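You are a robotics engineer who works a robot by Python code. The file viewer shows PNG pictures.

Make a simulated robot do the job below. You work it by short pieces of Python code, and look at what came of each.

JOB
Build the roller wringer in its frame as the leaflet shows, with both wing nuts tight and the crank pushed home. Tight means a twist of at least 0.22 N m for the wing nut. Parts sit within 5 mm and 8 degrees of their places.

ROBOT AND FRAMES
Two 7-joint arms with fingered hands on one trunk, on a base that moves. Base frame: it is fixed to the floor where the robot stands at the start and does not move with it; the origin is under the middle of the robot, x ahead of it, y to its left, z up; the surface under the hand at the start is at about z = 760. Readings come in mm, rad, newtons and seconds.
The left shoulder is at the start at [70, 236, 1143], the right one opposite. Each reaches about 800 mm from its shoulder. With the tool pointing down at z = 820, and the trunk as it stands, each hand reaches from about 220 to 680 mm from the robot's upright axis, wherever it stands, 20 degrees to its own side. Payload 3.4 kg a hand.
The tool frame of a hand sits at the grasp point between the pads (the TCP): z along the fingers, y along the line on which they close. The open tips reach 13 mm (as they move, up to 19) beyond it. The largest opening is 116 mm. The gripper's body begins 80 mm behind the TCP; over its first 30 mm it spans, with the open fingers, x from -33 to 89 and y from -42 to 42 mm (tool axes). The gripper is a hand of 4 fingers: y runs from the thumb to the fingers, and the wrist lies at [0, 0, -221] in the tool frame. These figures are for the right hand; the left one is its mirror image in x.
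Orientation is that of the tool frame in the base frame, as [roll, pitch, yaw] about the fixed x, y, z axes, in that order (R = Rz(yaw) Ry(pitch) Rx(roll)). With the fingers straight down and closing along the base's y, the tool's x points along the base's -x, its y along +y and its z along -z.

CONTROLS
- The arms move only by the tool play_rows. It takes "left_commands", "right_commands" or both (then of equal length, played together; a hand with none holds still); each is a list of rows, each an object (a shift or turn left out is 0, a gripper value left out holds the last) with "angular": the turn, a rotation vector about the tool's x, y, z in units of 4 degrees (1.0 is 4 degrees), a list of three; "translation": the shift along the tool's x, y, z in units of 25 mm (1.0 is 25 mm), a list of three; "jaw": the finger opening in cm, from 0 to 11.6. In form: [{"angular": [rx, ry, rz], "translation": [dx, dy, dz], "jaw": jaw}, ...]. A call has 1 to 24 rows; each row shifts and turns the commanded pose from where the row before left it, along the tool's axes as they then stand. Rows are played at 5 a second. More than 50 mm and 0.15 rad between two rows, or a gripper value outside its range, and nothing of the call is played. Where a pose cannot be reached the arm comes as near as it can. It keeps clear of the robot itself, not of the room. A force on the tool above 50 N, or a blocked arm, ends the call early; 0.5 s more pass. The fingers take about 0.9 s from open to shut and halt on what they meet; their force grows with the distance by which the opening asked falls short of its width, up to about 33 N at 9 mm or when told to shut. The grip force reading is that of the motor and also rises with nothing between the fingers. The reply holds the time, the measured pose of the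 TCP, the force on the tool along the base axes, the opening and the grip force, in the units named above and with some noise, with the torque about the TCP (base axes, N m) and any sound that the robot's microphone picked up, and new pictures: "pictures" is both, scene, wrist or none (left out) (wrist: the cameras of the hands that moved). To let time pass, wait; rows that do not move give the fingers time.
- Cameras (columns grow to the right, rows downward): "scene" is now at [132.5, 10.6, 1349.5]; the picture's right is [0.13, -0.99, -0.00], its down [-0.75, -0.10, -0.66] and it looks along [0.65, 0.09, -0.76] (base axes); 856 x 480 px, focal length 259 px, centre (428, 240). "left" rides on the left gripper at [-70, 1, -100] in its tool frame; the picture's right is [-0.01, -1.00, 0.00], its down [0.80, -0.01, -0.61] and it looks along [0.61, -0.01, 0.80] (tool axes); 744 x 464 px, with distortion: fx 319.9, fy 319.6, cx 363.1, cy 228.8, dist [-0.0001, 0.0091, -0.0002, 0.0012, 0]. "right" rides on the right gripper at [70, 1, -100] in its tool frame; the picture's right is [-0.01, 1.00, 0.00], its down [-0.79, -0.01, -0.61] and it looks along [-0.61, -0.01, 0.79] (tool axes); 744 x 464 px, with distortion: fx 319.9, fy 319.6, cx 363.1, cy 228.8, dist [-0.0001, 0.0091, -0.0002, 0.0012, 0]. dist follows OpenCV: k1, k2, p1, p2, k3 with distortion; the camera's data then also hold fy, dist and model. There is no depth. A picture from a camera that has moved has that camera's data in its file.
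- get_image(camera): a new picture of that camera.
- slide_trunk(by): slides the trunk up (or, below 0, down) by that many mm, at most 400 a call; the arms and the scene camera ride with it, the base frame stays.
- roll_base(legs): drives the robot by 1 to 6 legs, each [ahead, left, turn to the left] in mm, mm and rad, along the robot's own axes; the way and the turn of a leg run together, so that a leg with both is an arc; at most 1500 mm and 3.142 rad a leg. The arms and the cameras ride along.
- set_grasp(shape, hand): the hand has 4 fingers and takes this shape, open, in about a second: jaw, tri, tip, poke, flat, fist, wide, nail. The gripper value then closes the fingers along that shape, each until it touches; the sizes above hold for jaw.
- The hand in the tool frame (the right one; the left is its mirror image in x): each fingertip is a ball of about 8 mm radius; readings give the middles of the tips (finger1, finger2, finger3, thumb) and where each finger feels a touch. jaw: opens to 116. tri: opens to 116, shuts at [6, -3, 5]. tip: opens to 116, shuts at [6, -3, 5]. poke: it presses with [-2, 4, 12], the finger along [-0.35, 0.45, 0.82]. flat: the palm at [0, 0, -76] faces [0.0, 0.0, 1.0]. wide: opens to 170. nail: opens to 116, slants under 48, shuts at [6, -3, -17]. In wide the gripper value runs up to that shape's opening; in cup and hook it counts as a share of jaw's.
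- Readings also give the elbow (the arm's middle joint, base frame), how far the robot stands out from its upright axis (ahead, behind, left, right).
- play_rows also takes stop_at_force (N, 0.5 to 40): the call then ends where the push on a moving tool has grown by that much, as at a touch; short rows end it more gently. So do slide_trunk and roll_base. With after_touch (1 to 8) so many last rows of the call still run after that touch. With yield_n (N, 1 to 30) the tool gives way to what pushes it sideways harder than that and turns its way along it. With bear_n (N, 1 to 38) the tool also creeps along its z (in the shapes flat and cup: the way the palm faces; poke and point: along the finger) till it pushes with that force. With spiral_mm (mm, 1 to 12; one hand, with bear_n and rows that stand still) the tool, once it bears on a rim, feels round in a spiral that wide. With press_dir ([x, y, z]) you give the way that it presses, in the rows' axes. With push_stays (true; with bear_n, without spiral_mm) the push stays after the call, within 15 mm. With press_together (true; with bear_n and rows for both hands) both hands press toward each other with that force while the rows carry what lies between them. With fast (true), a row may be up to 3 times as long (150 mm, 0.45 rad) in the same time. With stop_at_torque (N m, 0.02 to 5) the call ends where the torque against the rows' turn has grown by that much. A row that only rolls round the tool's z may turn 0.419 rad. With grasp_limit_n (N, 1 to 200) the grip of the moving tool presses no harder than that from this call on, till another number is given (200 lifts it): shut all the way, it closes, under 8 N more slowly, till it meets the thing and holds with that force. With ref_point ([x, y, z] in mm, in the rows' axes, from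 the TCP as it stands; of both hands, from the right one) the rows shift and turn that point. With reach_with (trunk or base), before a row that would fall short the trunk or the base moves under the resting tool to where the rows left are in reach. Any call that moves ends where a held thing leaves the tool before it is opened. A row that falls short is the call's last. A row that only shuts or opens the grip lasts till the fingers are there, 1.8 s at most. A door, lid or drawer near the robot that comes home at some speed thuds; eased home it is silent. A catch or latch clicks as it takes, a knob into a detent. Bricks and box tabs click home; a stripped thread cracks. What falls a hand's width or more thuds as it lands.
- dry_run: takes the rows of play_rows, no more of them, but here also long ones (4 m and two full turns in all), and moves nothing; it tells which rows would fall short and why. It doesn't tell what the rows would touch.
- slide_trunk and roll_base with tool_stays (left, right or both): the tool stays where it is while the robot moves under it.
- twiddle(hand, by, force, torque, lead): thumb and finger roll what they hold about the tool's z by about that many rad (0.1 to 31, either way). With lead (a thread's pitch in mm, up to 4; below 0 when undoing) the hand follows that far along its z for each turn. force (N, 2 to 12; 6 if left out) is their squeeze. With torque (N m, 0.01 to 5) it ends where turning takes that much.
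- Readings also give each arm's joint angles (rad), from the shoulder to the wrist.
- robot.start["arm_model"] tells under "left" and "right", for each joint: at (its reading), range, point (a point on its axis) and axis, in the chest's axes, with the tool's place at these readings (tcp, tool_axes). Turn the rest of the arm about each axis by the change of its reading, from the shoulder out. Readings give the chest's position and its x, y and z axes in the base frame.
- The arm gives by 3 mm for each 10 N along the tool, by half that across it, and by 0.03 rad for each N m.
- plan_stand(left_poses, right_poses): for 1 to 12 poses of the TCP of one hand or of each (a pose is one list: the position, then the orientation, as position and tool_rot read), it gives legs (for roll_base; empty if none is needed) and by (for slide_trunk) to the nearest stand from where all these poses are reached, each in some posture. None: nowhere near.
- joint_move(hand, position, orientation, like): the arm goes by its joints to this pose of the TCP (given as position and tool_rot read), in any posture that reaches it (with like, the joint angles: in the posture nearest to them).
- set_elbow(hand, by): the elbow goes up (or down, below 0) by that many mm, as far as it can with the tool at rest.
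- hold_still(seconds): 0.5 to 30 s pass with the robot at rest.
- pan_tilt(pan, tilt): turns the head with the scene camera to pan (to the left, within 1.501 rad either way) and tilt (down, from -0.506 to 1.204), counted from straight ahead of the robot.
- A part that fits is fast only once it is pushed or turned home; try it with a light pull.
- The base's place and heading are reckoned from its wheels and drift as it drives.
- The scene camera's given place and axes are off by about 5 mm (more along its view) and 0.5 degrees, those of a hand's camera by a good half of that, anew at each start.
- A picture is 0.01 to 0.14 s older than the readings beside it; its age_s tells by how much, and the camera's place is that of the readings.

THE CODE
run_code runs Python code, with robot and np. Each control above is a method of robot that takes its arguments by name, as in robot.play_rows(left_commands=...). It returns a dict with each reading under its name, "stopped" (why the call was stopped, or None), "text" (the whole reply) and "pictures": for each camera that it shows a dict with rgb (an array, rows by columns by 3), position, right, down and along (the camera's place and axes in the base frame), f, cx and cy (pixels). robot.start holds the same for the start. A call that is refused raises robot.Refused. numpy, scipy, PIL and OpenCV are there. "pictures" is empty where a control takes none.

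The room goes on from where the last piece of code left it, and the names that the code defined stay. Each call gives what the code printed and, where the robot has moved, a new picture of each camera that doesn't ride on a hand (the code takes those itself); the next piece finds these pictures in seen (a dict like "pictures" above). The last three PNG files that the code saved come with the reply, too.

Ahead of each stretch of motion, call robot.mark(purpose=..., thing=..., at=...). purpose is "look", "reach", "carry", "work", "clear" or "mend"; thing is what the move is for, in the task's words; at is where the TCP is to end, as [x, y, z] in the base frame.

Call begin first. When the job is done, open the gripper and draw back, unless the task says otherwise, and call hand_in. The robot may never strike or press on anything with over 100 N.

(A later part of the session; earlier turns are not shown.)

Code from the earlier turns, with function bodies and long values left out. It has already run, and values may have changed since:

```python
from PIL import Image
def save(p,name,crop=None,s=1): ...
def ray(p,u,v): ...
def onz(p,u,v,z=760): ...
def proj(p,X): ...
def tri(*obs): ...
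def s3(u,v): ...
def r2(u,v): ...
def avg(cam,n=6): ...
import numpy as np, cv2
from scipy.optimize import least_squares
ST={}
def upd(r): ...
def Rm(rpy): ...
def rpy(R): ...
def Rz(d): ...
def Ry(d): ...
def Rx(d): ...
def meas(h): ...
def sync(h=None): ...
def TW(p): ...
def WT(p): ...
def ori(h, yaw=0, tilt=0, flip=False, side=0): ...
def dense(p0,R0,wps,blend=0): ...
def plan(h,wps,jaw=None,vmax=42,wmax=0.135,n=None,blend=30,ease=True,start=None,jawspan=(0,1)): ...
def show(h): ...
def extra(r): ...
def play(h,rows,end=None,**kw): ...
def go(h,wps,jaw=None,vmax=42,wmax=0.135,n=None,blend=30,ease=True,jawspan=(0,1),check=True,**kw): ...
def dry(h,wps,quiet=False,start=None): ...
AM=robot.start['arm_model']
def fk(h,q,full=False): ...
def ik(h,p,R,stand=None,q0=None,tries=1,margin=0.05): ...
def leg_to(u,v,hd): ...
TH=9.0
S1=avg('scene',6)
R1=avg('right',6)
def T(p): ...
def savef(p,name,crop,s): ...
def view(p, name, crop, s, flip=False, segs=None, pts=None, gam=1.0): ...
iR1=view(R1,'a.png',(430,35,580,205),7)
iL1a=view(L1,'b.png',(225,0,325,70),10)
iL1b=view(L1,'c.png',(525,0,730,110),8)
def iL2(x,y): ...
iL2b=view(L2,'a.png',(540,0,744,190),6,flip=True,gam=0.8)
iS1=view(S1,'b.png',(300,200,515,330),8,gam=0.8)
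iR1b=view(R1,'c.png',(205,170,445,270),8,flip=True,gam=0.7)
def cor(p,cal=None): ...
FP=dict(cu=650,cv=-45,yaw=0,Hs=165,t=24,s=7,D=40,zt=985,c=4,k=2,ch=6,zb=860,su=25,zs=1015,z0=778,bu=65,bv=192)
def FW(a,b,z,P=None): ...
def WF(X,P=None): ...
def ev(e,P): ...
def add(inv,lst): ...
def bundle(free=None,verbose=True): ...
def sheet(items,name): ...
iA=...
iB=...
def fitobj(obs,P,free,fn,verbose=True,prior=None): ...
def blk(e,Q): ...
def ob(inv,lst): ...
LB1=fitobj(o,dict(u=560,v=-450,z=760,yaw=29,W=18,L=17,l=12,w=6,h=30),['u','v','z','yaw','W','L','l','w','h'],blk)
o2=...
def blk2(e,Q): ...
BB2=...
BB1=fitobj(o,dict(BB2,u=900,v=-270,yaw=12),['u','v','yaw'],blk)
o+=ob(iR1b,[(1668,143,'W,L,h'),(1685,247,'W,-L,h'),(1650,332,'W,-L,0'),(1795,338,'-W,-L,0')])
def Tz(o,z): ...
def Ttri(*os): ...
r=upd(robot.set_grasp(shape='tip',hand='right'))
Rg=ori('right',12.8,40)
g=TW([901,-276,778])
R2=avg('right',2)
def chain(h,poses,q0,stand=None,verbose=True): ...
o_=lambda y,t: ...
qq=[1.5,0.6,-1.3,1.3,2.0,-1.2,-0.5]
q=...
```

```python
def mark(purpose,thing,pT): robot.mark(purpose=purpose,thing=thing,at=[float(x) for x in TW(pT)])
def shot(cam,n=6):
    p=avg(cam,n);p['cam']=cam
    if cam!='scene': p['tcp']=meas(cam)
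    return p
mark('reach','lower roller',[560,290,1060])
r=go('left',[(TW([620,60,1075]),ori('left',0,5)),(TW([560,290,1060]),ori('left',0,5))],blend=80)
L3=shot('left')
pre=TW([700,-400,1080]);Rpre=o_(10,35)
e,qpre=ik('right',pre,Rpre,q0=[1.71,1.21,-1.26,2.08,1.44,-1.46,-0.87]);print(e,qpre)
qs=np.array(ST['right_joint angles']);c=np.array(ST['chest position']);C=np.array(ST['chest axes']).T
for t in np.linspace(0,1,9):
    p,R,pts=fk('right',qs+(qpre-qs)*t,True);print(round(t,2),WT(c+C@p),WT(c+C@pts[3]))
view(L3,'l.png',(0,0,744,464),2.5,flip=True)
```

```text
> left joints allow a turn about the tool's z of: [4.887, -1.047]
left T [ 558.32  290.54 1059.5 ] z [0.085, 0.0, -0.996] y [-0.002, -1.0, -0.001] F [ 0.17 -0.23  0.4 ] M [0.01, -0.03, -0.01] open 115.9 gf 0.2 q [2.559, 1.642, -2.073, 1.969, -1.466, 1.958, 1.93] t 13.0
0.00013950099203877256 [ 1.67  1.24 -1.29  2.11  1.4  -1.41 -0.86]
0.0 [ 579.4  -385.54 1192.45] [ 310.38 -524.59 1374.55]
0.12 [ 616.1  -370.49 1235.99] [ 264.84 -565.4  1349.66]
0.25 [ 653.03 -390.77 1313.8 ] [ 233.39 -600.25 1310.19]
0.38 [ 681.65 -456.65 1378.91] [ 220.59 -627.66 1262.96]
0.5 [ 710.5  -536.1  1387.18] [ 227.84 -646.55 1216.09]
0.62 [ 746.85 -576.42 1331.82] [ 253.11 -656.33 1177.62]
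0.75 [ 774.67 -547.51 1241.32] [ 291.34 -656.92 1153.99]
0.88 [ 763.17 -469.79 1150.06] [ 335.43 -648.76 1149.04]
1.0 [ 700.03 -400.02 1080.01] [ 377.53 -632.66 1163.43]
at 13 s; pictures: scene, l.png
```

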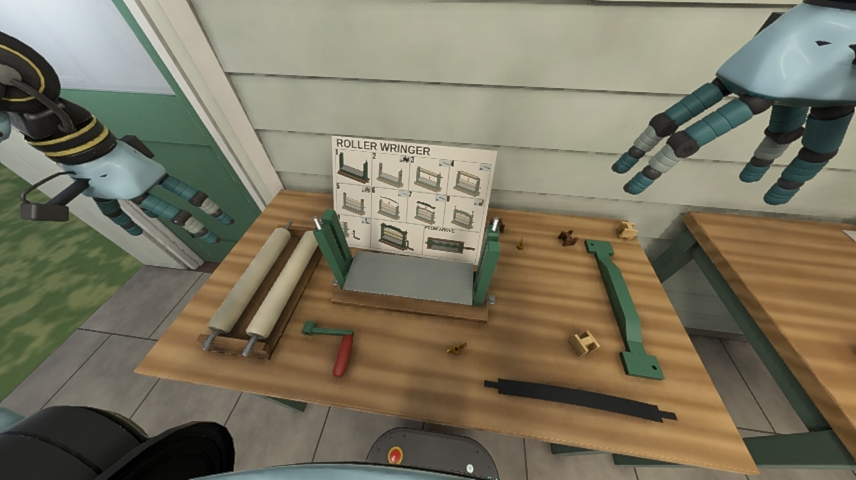

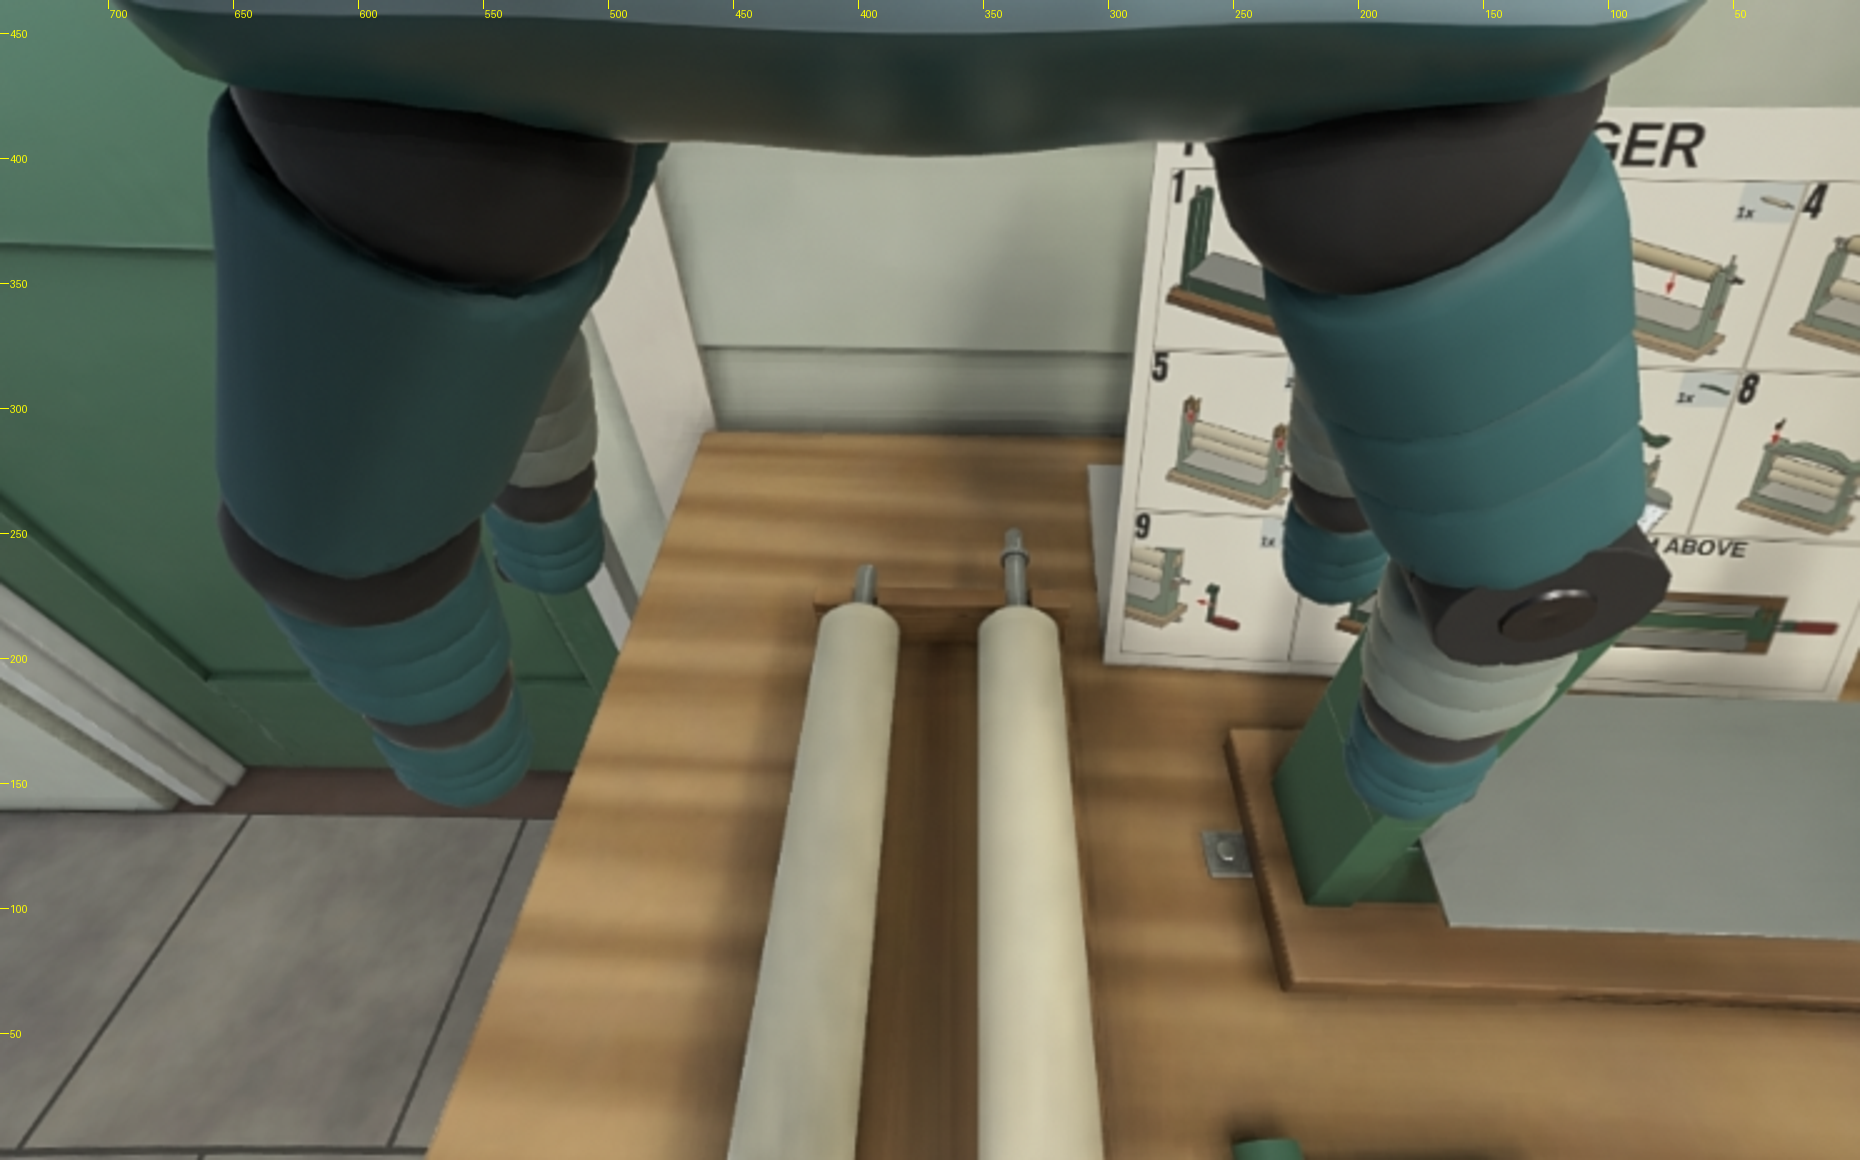

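```python
mark('reach','first lower bearing block',[901,-276,778])
pre=TW([720,-370,1040]);Rpre=o_(10,32)
e,qpre=ik('right',pre,Rpre,q0=qpre);print(e,qpre)
try:
    r=upd(robot.joint_move(hand='right',position=[float(x) for x in pre],orientation=[float(x) for x in rpy(Rpre)],like=[float(x) for x in qpre]));extra(r);print(r['stopped'])
except robot.Refused as ex: print('refused',ex)
sync('right');show('right');print(ST['chest position'])
R3=shot('right')
def box(c,R,lo,hi,col=(255,0,255)):
    S=[]
    for i in range(8):
        for k in range(3):
            if not (i>>k)&1:
                a=[(hi if (i>>m)&1 else lo)[m] for m in range(3)];b=list(a);b[k]=hi[k]
                S.append((c+R@np.array(a,float),c+R@np.array(b,float),col))
    return S
def blocksegs(B,c=None,R=None):
    if c is None: c=TW([B['u'],B['v'],B['z']]);R=Rz(TH+B['yaw'])
    return box(c,R,(-B['W'],B['l'],0),(B['W'],B['L'],B['h']))+box(c,R,(-B['W'],-B['L'],0),(B['W'],-B['l'],B['h']))
def framesegs():
    P=FP;c=FW(0,0,0);R=Rz(TH+P['yaw']);S=[]
    for sv in(-1,1):
        for a0,a1 in((-P['D'],-P['s']),(P['s'],P['D'])):
            S+=box(c,R,(a0,sv*P['Hs']-P['t']/2,P['zb']),(a1,sv*P['Hs']+P['t']/2,P['zt']-P['ch']),(0,255,255))
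        S.append((FW(-sv*P['su'],sv*P['Hs'],P['zt']),FW(-sv*P['su'],sv*P['Hs'],P['zs']),(255,0,0)))
    return S
view(cor(R3),'r.png',(0,0,744,464),2.5,flip=True,segs=blocksegs(BB1)+blocksegs(BB2)+framesegs())
```

```text
0.0002619066154397673 [ 1.62  1.1  -1.35  2.04  1.32 -1.39 -0.8 ]
None
right T [ 720.12 -368.49 1041.2 ] z [0.52, 0.089, -0.849] y [-0.173, 0.985, -0.003] F [-0.1   0.02  0.2 ] M [0.03, -0.0, -0.01] open 116.1 gf 0.1 q [1.564, 1.096, -1.283, 2.051, 1.304, -1.422, -0.794] t 17.1
[215.9, -115.7, 1143.3]
at 17 s; pictures: scene, r.png
```

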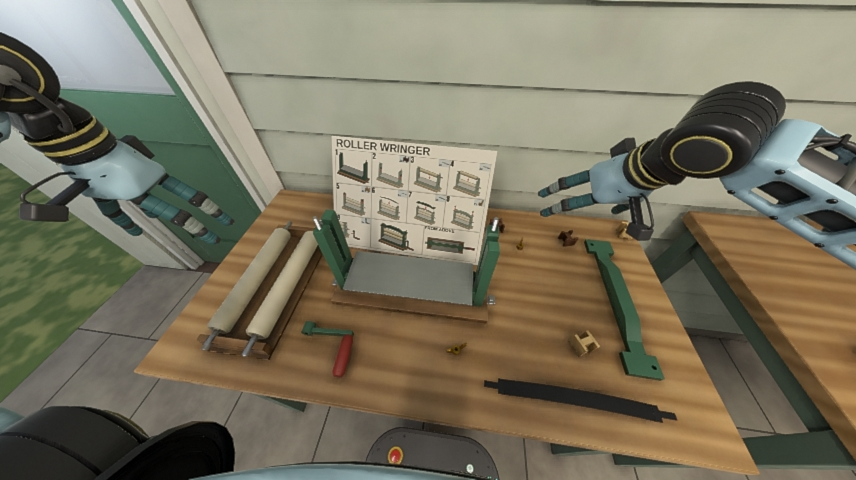

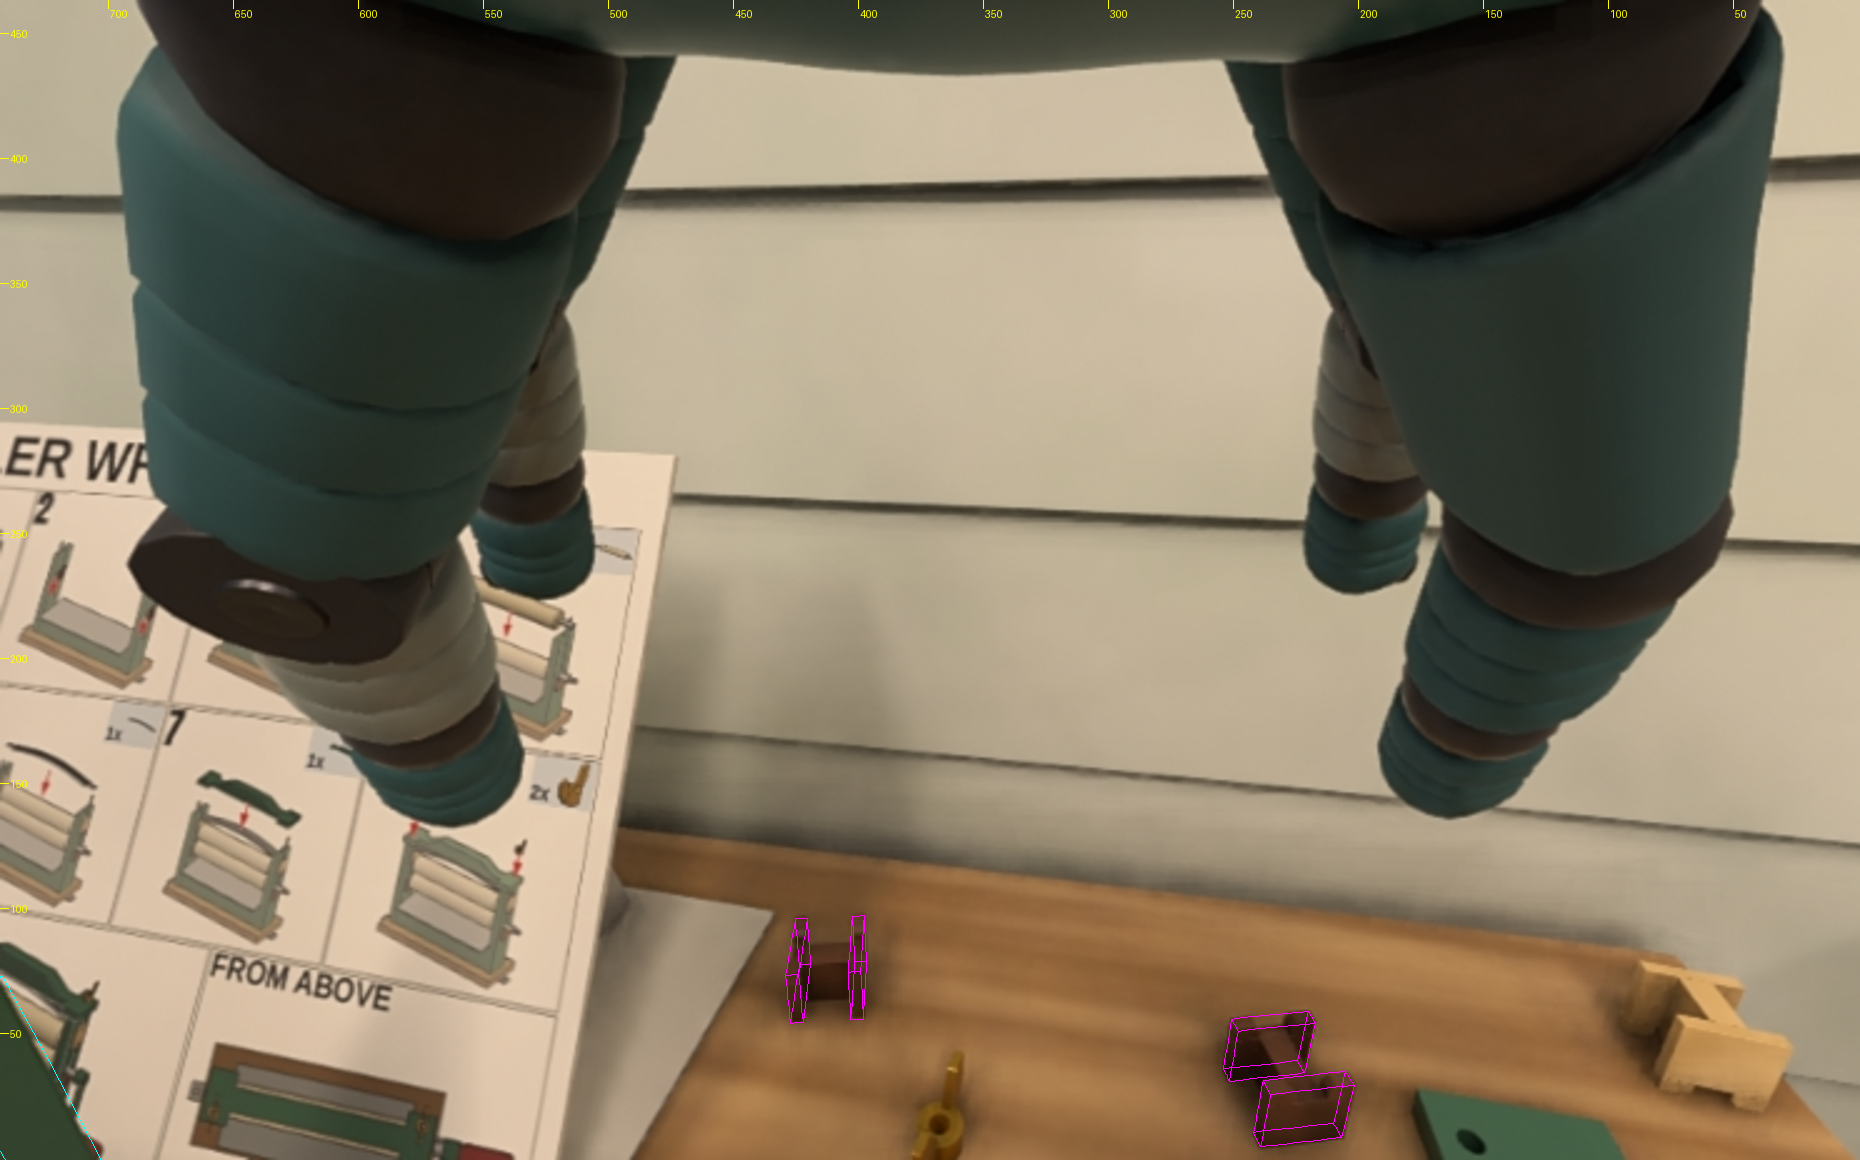

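```python
Rg=o_(12.8,35)
r=go('right',[(TW([805,-322,925]),Rg)],jaw=6.0)
print(ST['right_fingertips'])
R4=shot('right')
view(cor(R4),'r.png',(0,0,744,464),2.5,flip=True,segs=blocksegs(BB1)+blocksegs(BB2))
```

```text
> right joints allow a turn about the tool's z of: [4.887, -2.269]
right T [ 806.53 -323.45  924.3 ] z [0.56, 0.125, -0.819] y [-0.222, 0.975, -0.003] F [-0.17  0.23 -1.  ] M [-0.0, -0.02, 0.0] open 57.7 gf 0.1 q [1.367, 0.834, -1.429, 1.728, 1.028, -1.11, -0.817] t 18.9
[[19.9, 36.5, 4.8], [-19.1, 36.6, 5.6], [-19.6, -36.1, 5.7], [19.3, -38.5, 4.8]]
at 19 s; pictures: scene, r.png
```

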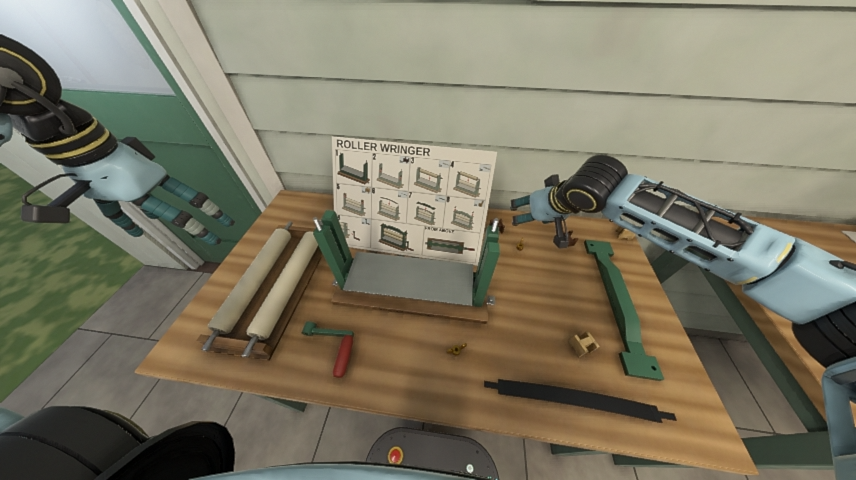

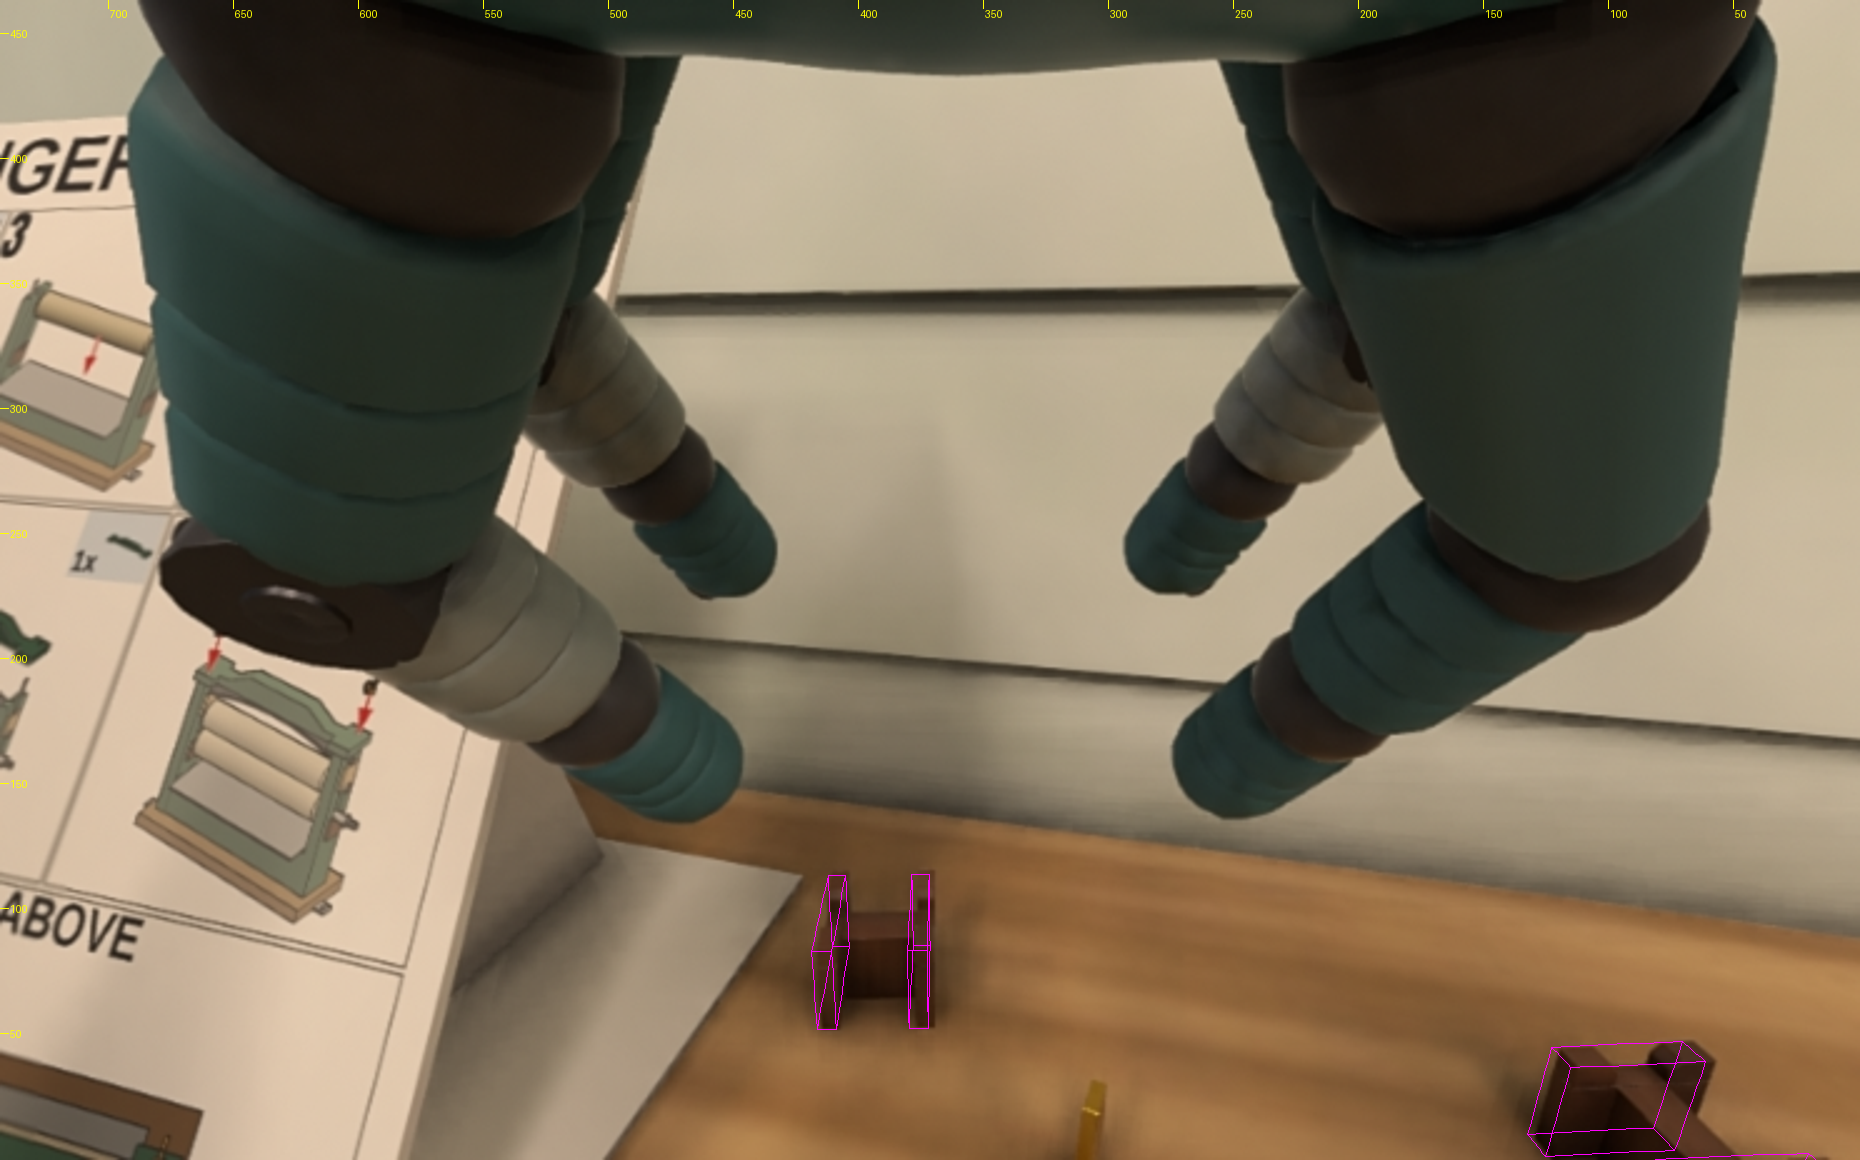

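```python
g=np.array([901.5,-275.8,779]);ax=WT(Rg[:,2])
r=go('right',[(TW(g-ax*110+[3,-12,0]),Rg),(TW(g-ax*50),Rg)],jaw=4.4,vmax=35)
print(ST['right_fingertips'])
R5=shot('right')
view(cor(R5),'r.png',(0,0,744,464),2.5,flip=True,segs=blocksegs(BB1))
```

```text
> right joints allow a turn about the tool's z of: [4.712, -2.269]
right T [ 873.47 -281.81  819.4 ] z [0.56, 0.125, -0.819] y [-0.222, 0.975, -0.003] F [0.26 0.36 0.1 ] M [-0.0, -0.02, 0.0] open 43.5 gf 0.1 q [1.225, 0.485, -1.477, 1.194, 0.946, -0.874, -0.916] t 21.4
[[18.7, 30.0, 5.5], [-18.4, 29.9, 5.2], [-19.4, -29.6, 5.4], [19.0, -30.0, 4.3]]
at 21 s; pictures: scene, r.png
```

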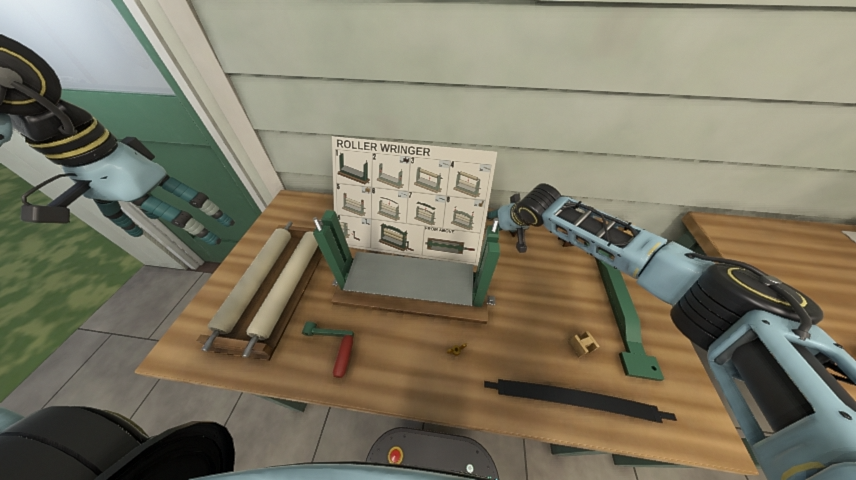

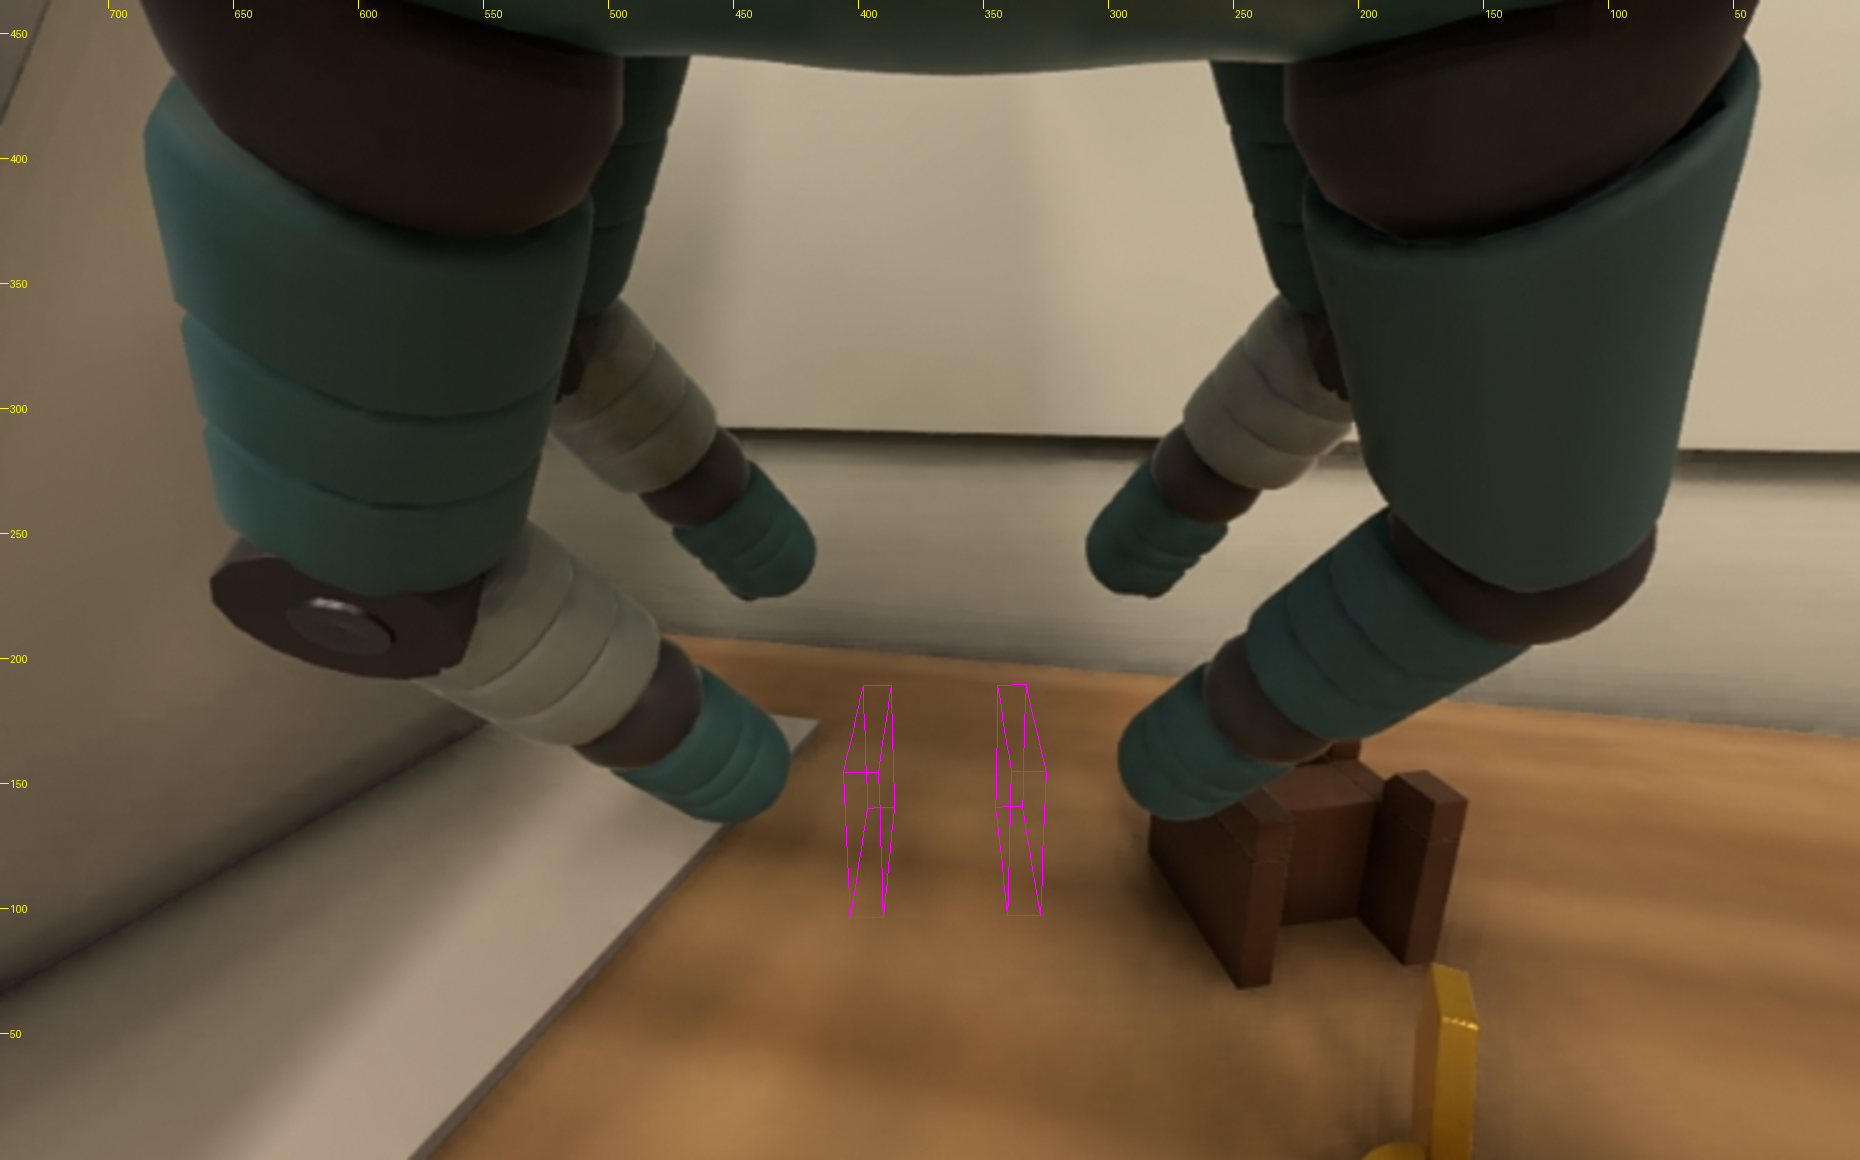

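```python
R5b=shot('right',8);S2=shot('scene',6)
print(np.abs(R5b['rgb'].astype(int)-R5['rgb']).mean())
iR5=view(cor(R5b),'a.png',(130,0,310,190),7,flip=True,gam=.6,pts=[TW([838,-343,770])])
print(proj(cor(R5b),TW([949,-225.6,760])))
d=np.abs(S2['rgb'].astype(int)-S1['rgb']).astype(np.uint8)
Image.fromarray(np.clip(d.astype(int)*3,0,255).astype(np.uint8)).resize((1712,960)).save('b.png')
```

```text
2.7277434031640095
[[422.08 174.61]]
at 21 s; pictures: a.png, b.png
```

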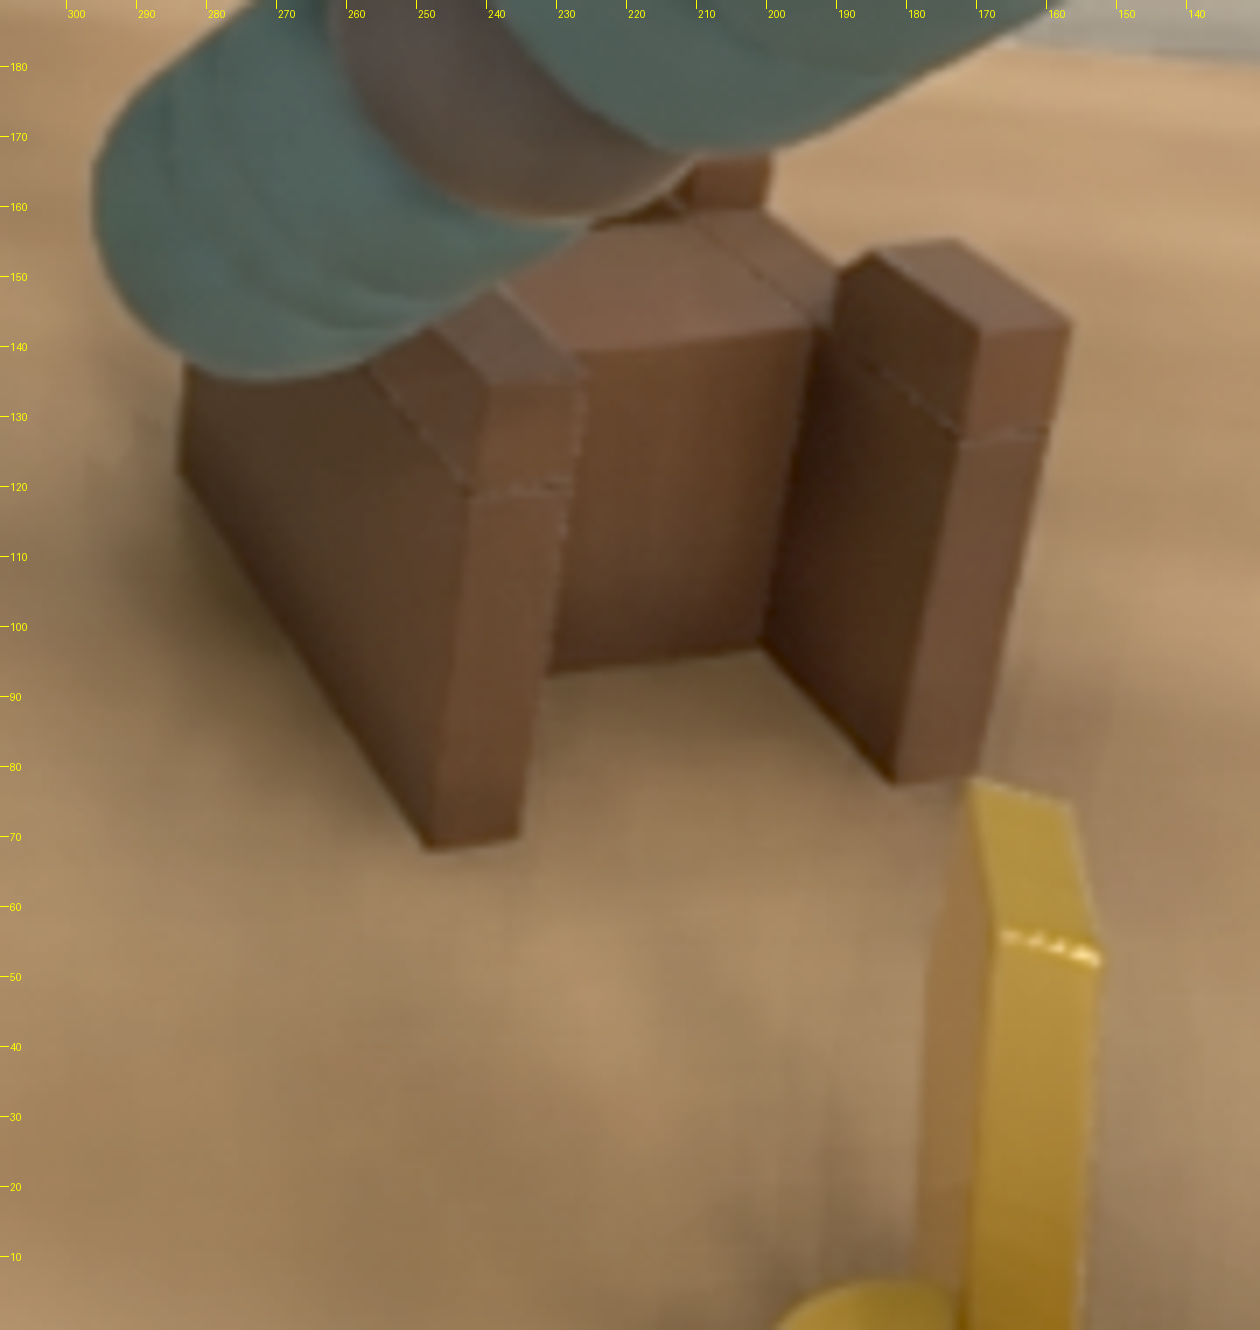

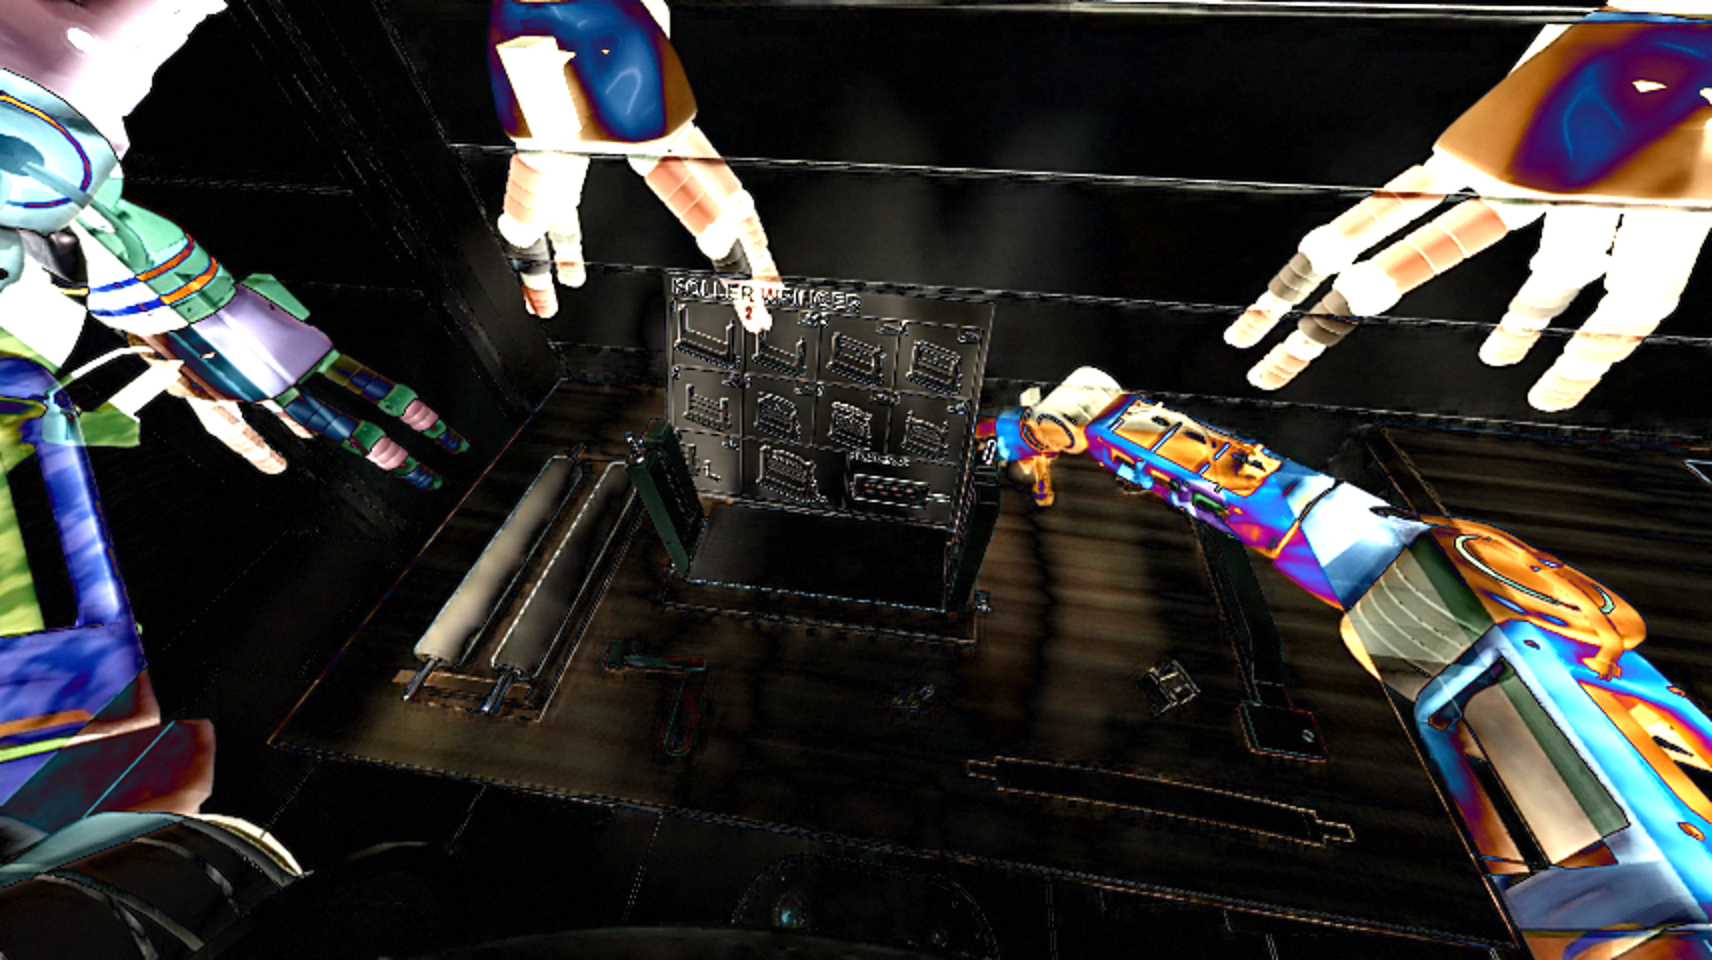

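```python
iR5=view(R5b,'_t.png',(130,0,310,190),7,flip=True)
o=ob(iR5,[(428,851,'-W,L,0'),(520,835,'-W,l,0'),(893,785,'-W,-l,0'),(178,470,'W,L,0'),(765,647,'-w,-l,0'),(490,386,'-W,L,h'),(588,375,'-W,l,h'),(980,332,'-W,-l,h'),(1073,322,'-W,-L,h'),(470,497,'-W,L,hw'),(570,487,'-W,l,hw'),(958,440,'-W,-l,hw'),(1050,430,'-W,-L,hw'),(812,323,'-w,-l,hw'),(872,250,'-e,-l,h'),(955,238,'-e,-L,h'),(765,207,'w,-L,hw')])
BB1=fitobj(o,dict(BB1,u=890,v=-330,z=760,e=9),['u','v','yaw','W','L','l','w','h','hw','e'],blk)
print(proj(cor(R5b),TW([838,-343,772])))
print('nut wing tips', Tz(iR5(1020,790),786),Tz(iR5(1050,948),786))
import os;os.remove('_t.png')
```

```text
{'u': 900.27, 'v': -338.69, 'z': 760, 'yaw': 22.26, 'W': 18.02, 'L': 17.58, 'l': 11.89, 'w': 6.37, 'h': 30.72, 'hw': 23.78, 'e': 9.22} rms 0.34 max 0.99
[[170.76 -17.54]]
nut wing tips [ 857.49 -349.    786.  ] [ 848.54 -347.08  786.  ]
at 21 s; pictures: none, as the robot has not moved
```

```python
Rg=o_(BB1['yaw'],28);ax=WT(Rg[:,2])
g=np.array([BB1['u'],BB1['v'],760+19.0])-5*ax
mark('mend','first lower bearing block, found shifted',g)
r=go('right',[(TW(g-ax*52),Rg),(TW(g-ax*22),Rg)],jaw=5.0,vmax=20,blend=15)
R6=shot('right')
view(cor(R6),'r.png',(200,60,530,300),5,flip=True,segs=blocksegs(BB1),gam=.7,pts=[R6['tcp'][0]+R6['tcp'][1]@np.array(t) for t in ST['right_fingertips']])
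```

```text
> right joints allow a turn about the tool's z of: [4.538, -1.396]
right T [ 888.07 -343.66  801.6 ] z [0.433, 0.181, -0.883] y [-0.382, 0.924, 0.002] F [1.22 0.01 0.1 ] M [0.02, -0.01, -0.01] open 49.5 gf 0.1 q [1.244, 0.464, -1.438, 0.887, 1.335, -0.887, -1.525] t 23.1
at 23 s; pictures: scene, r.png
```

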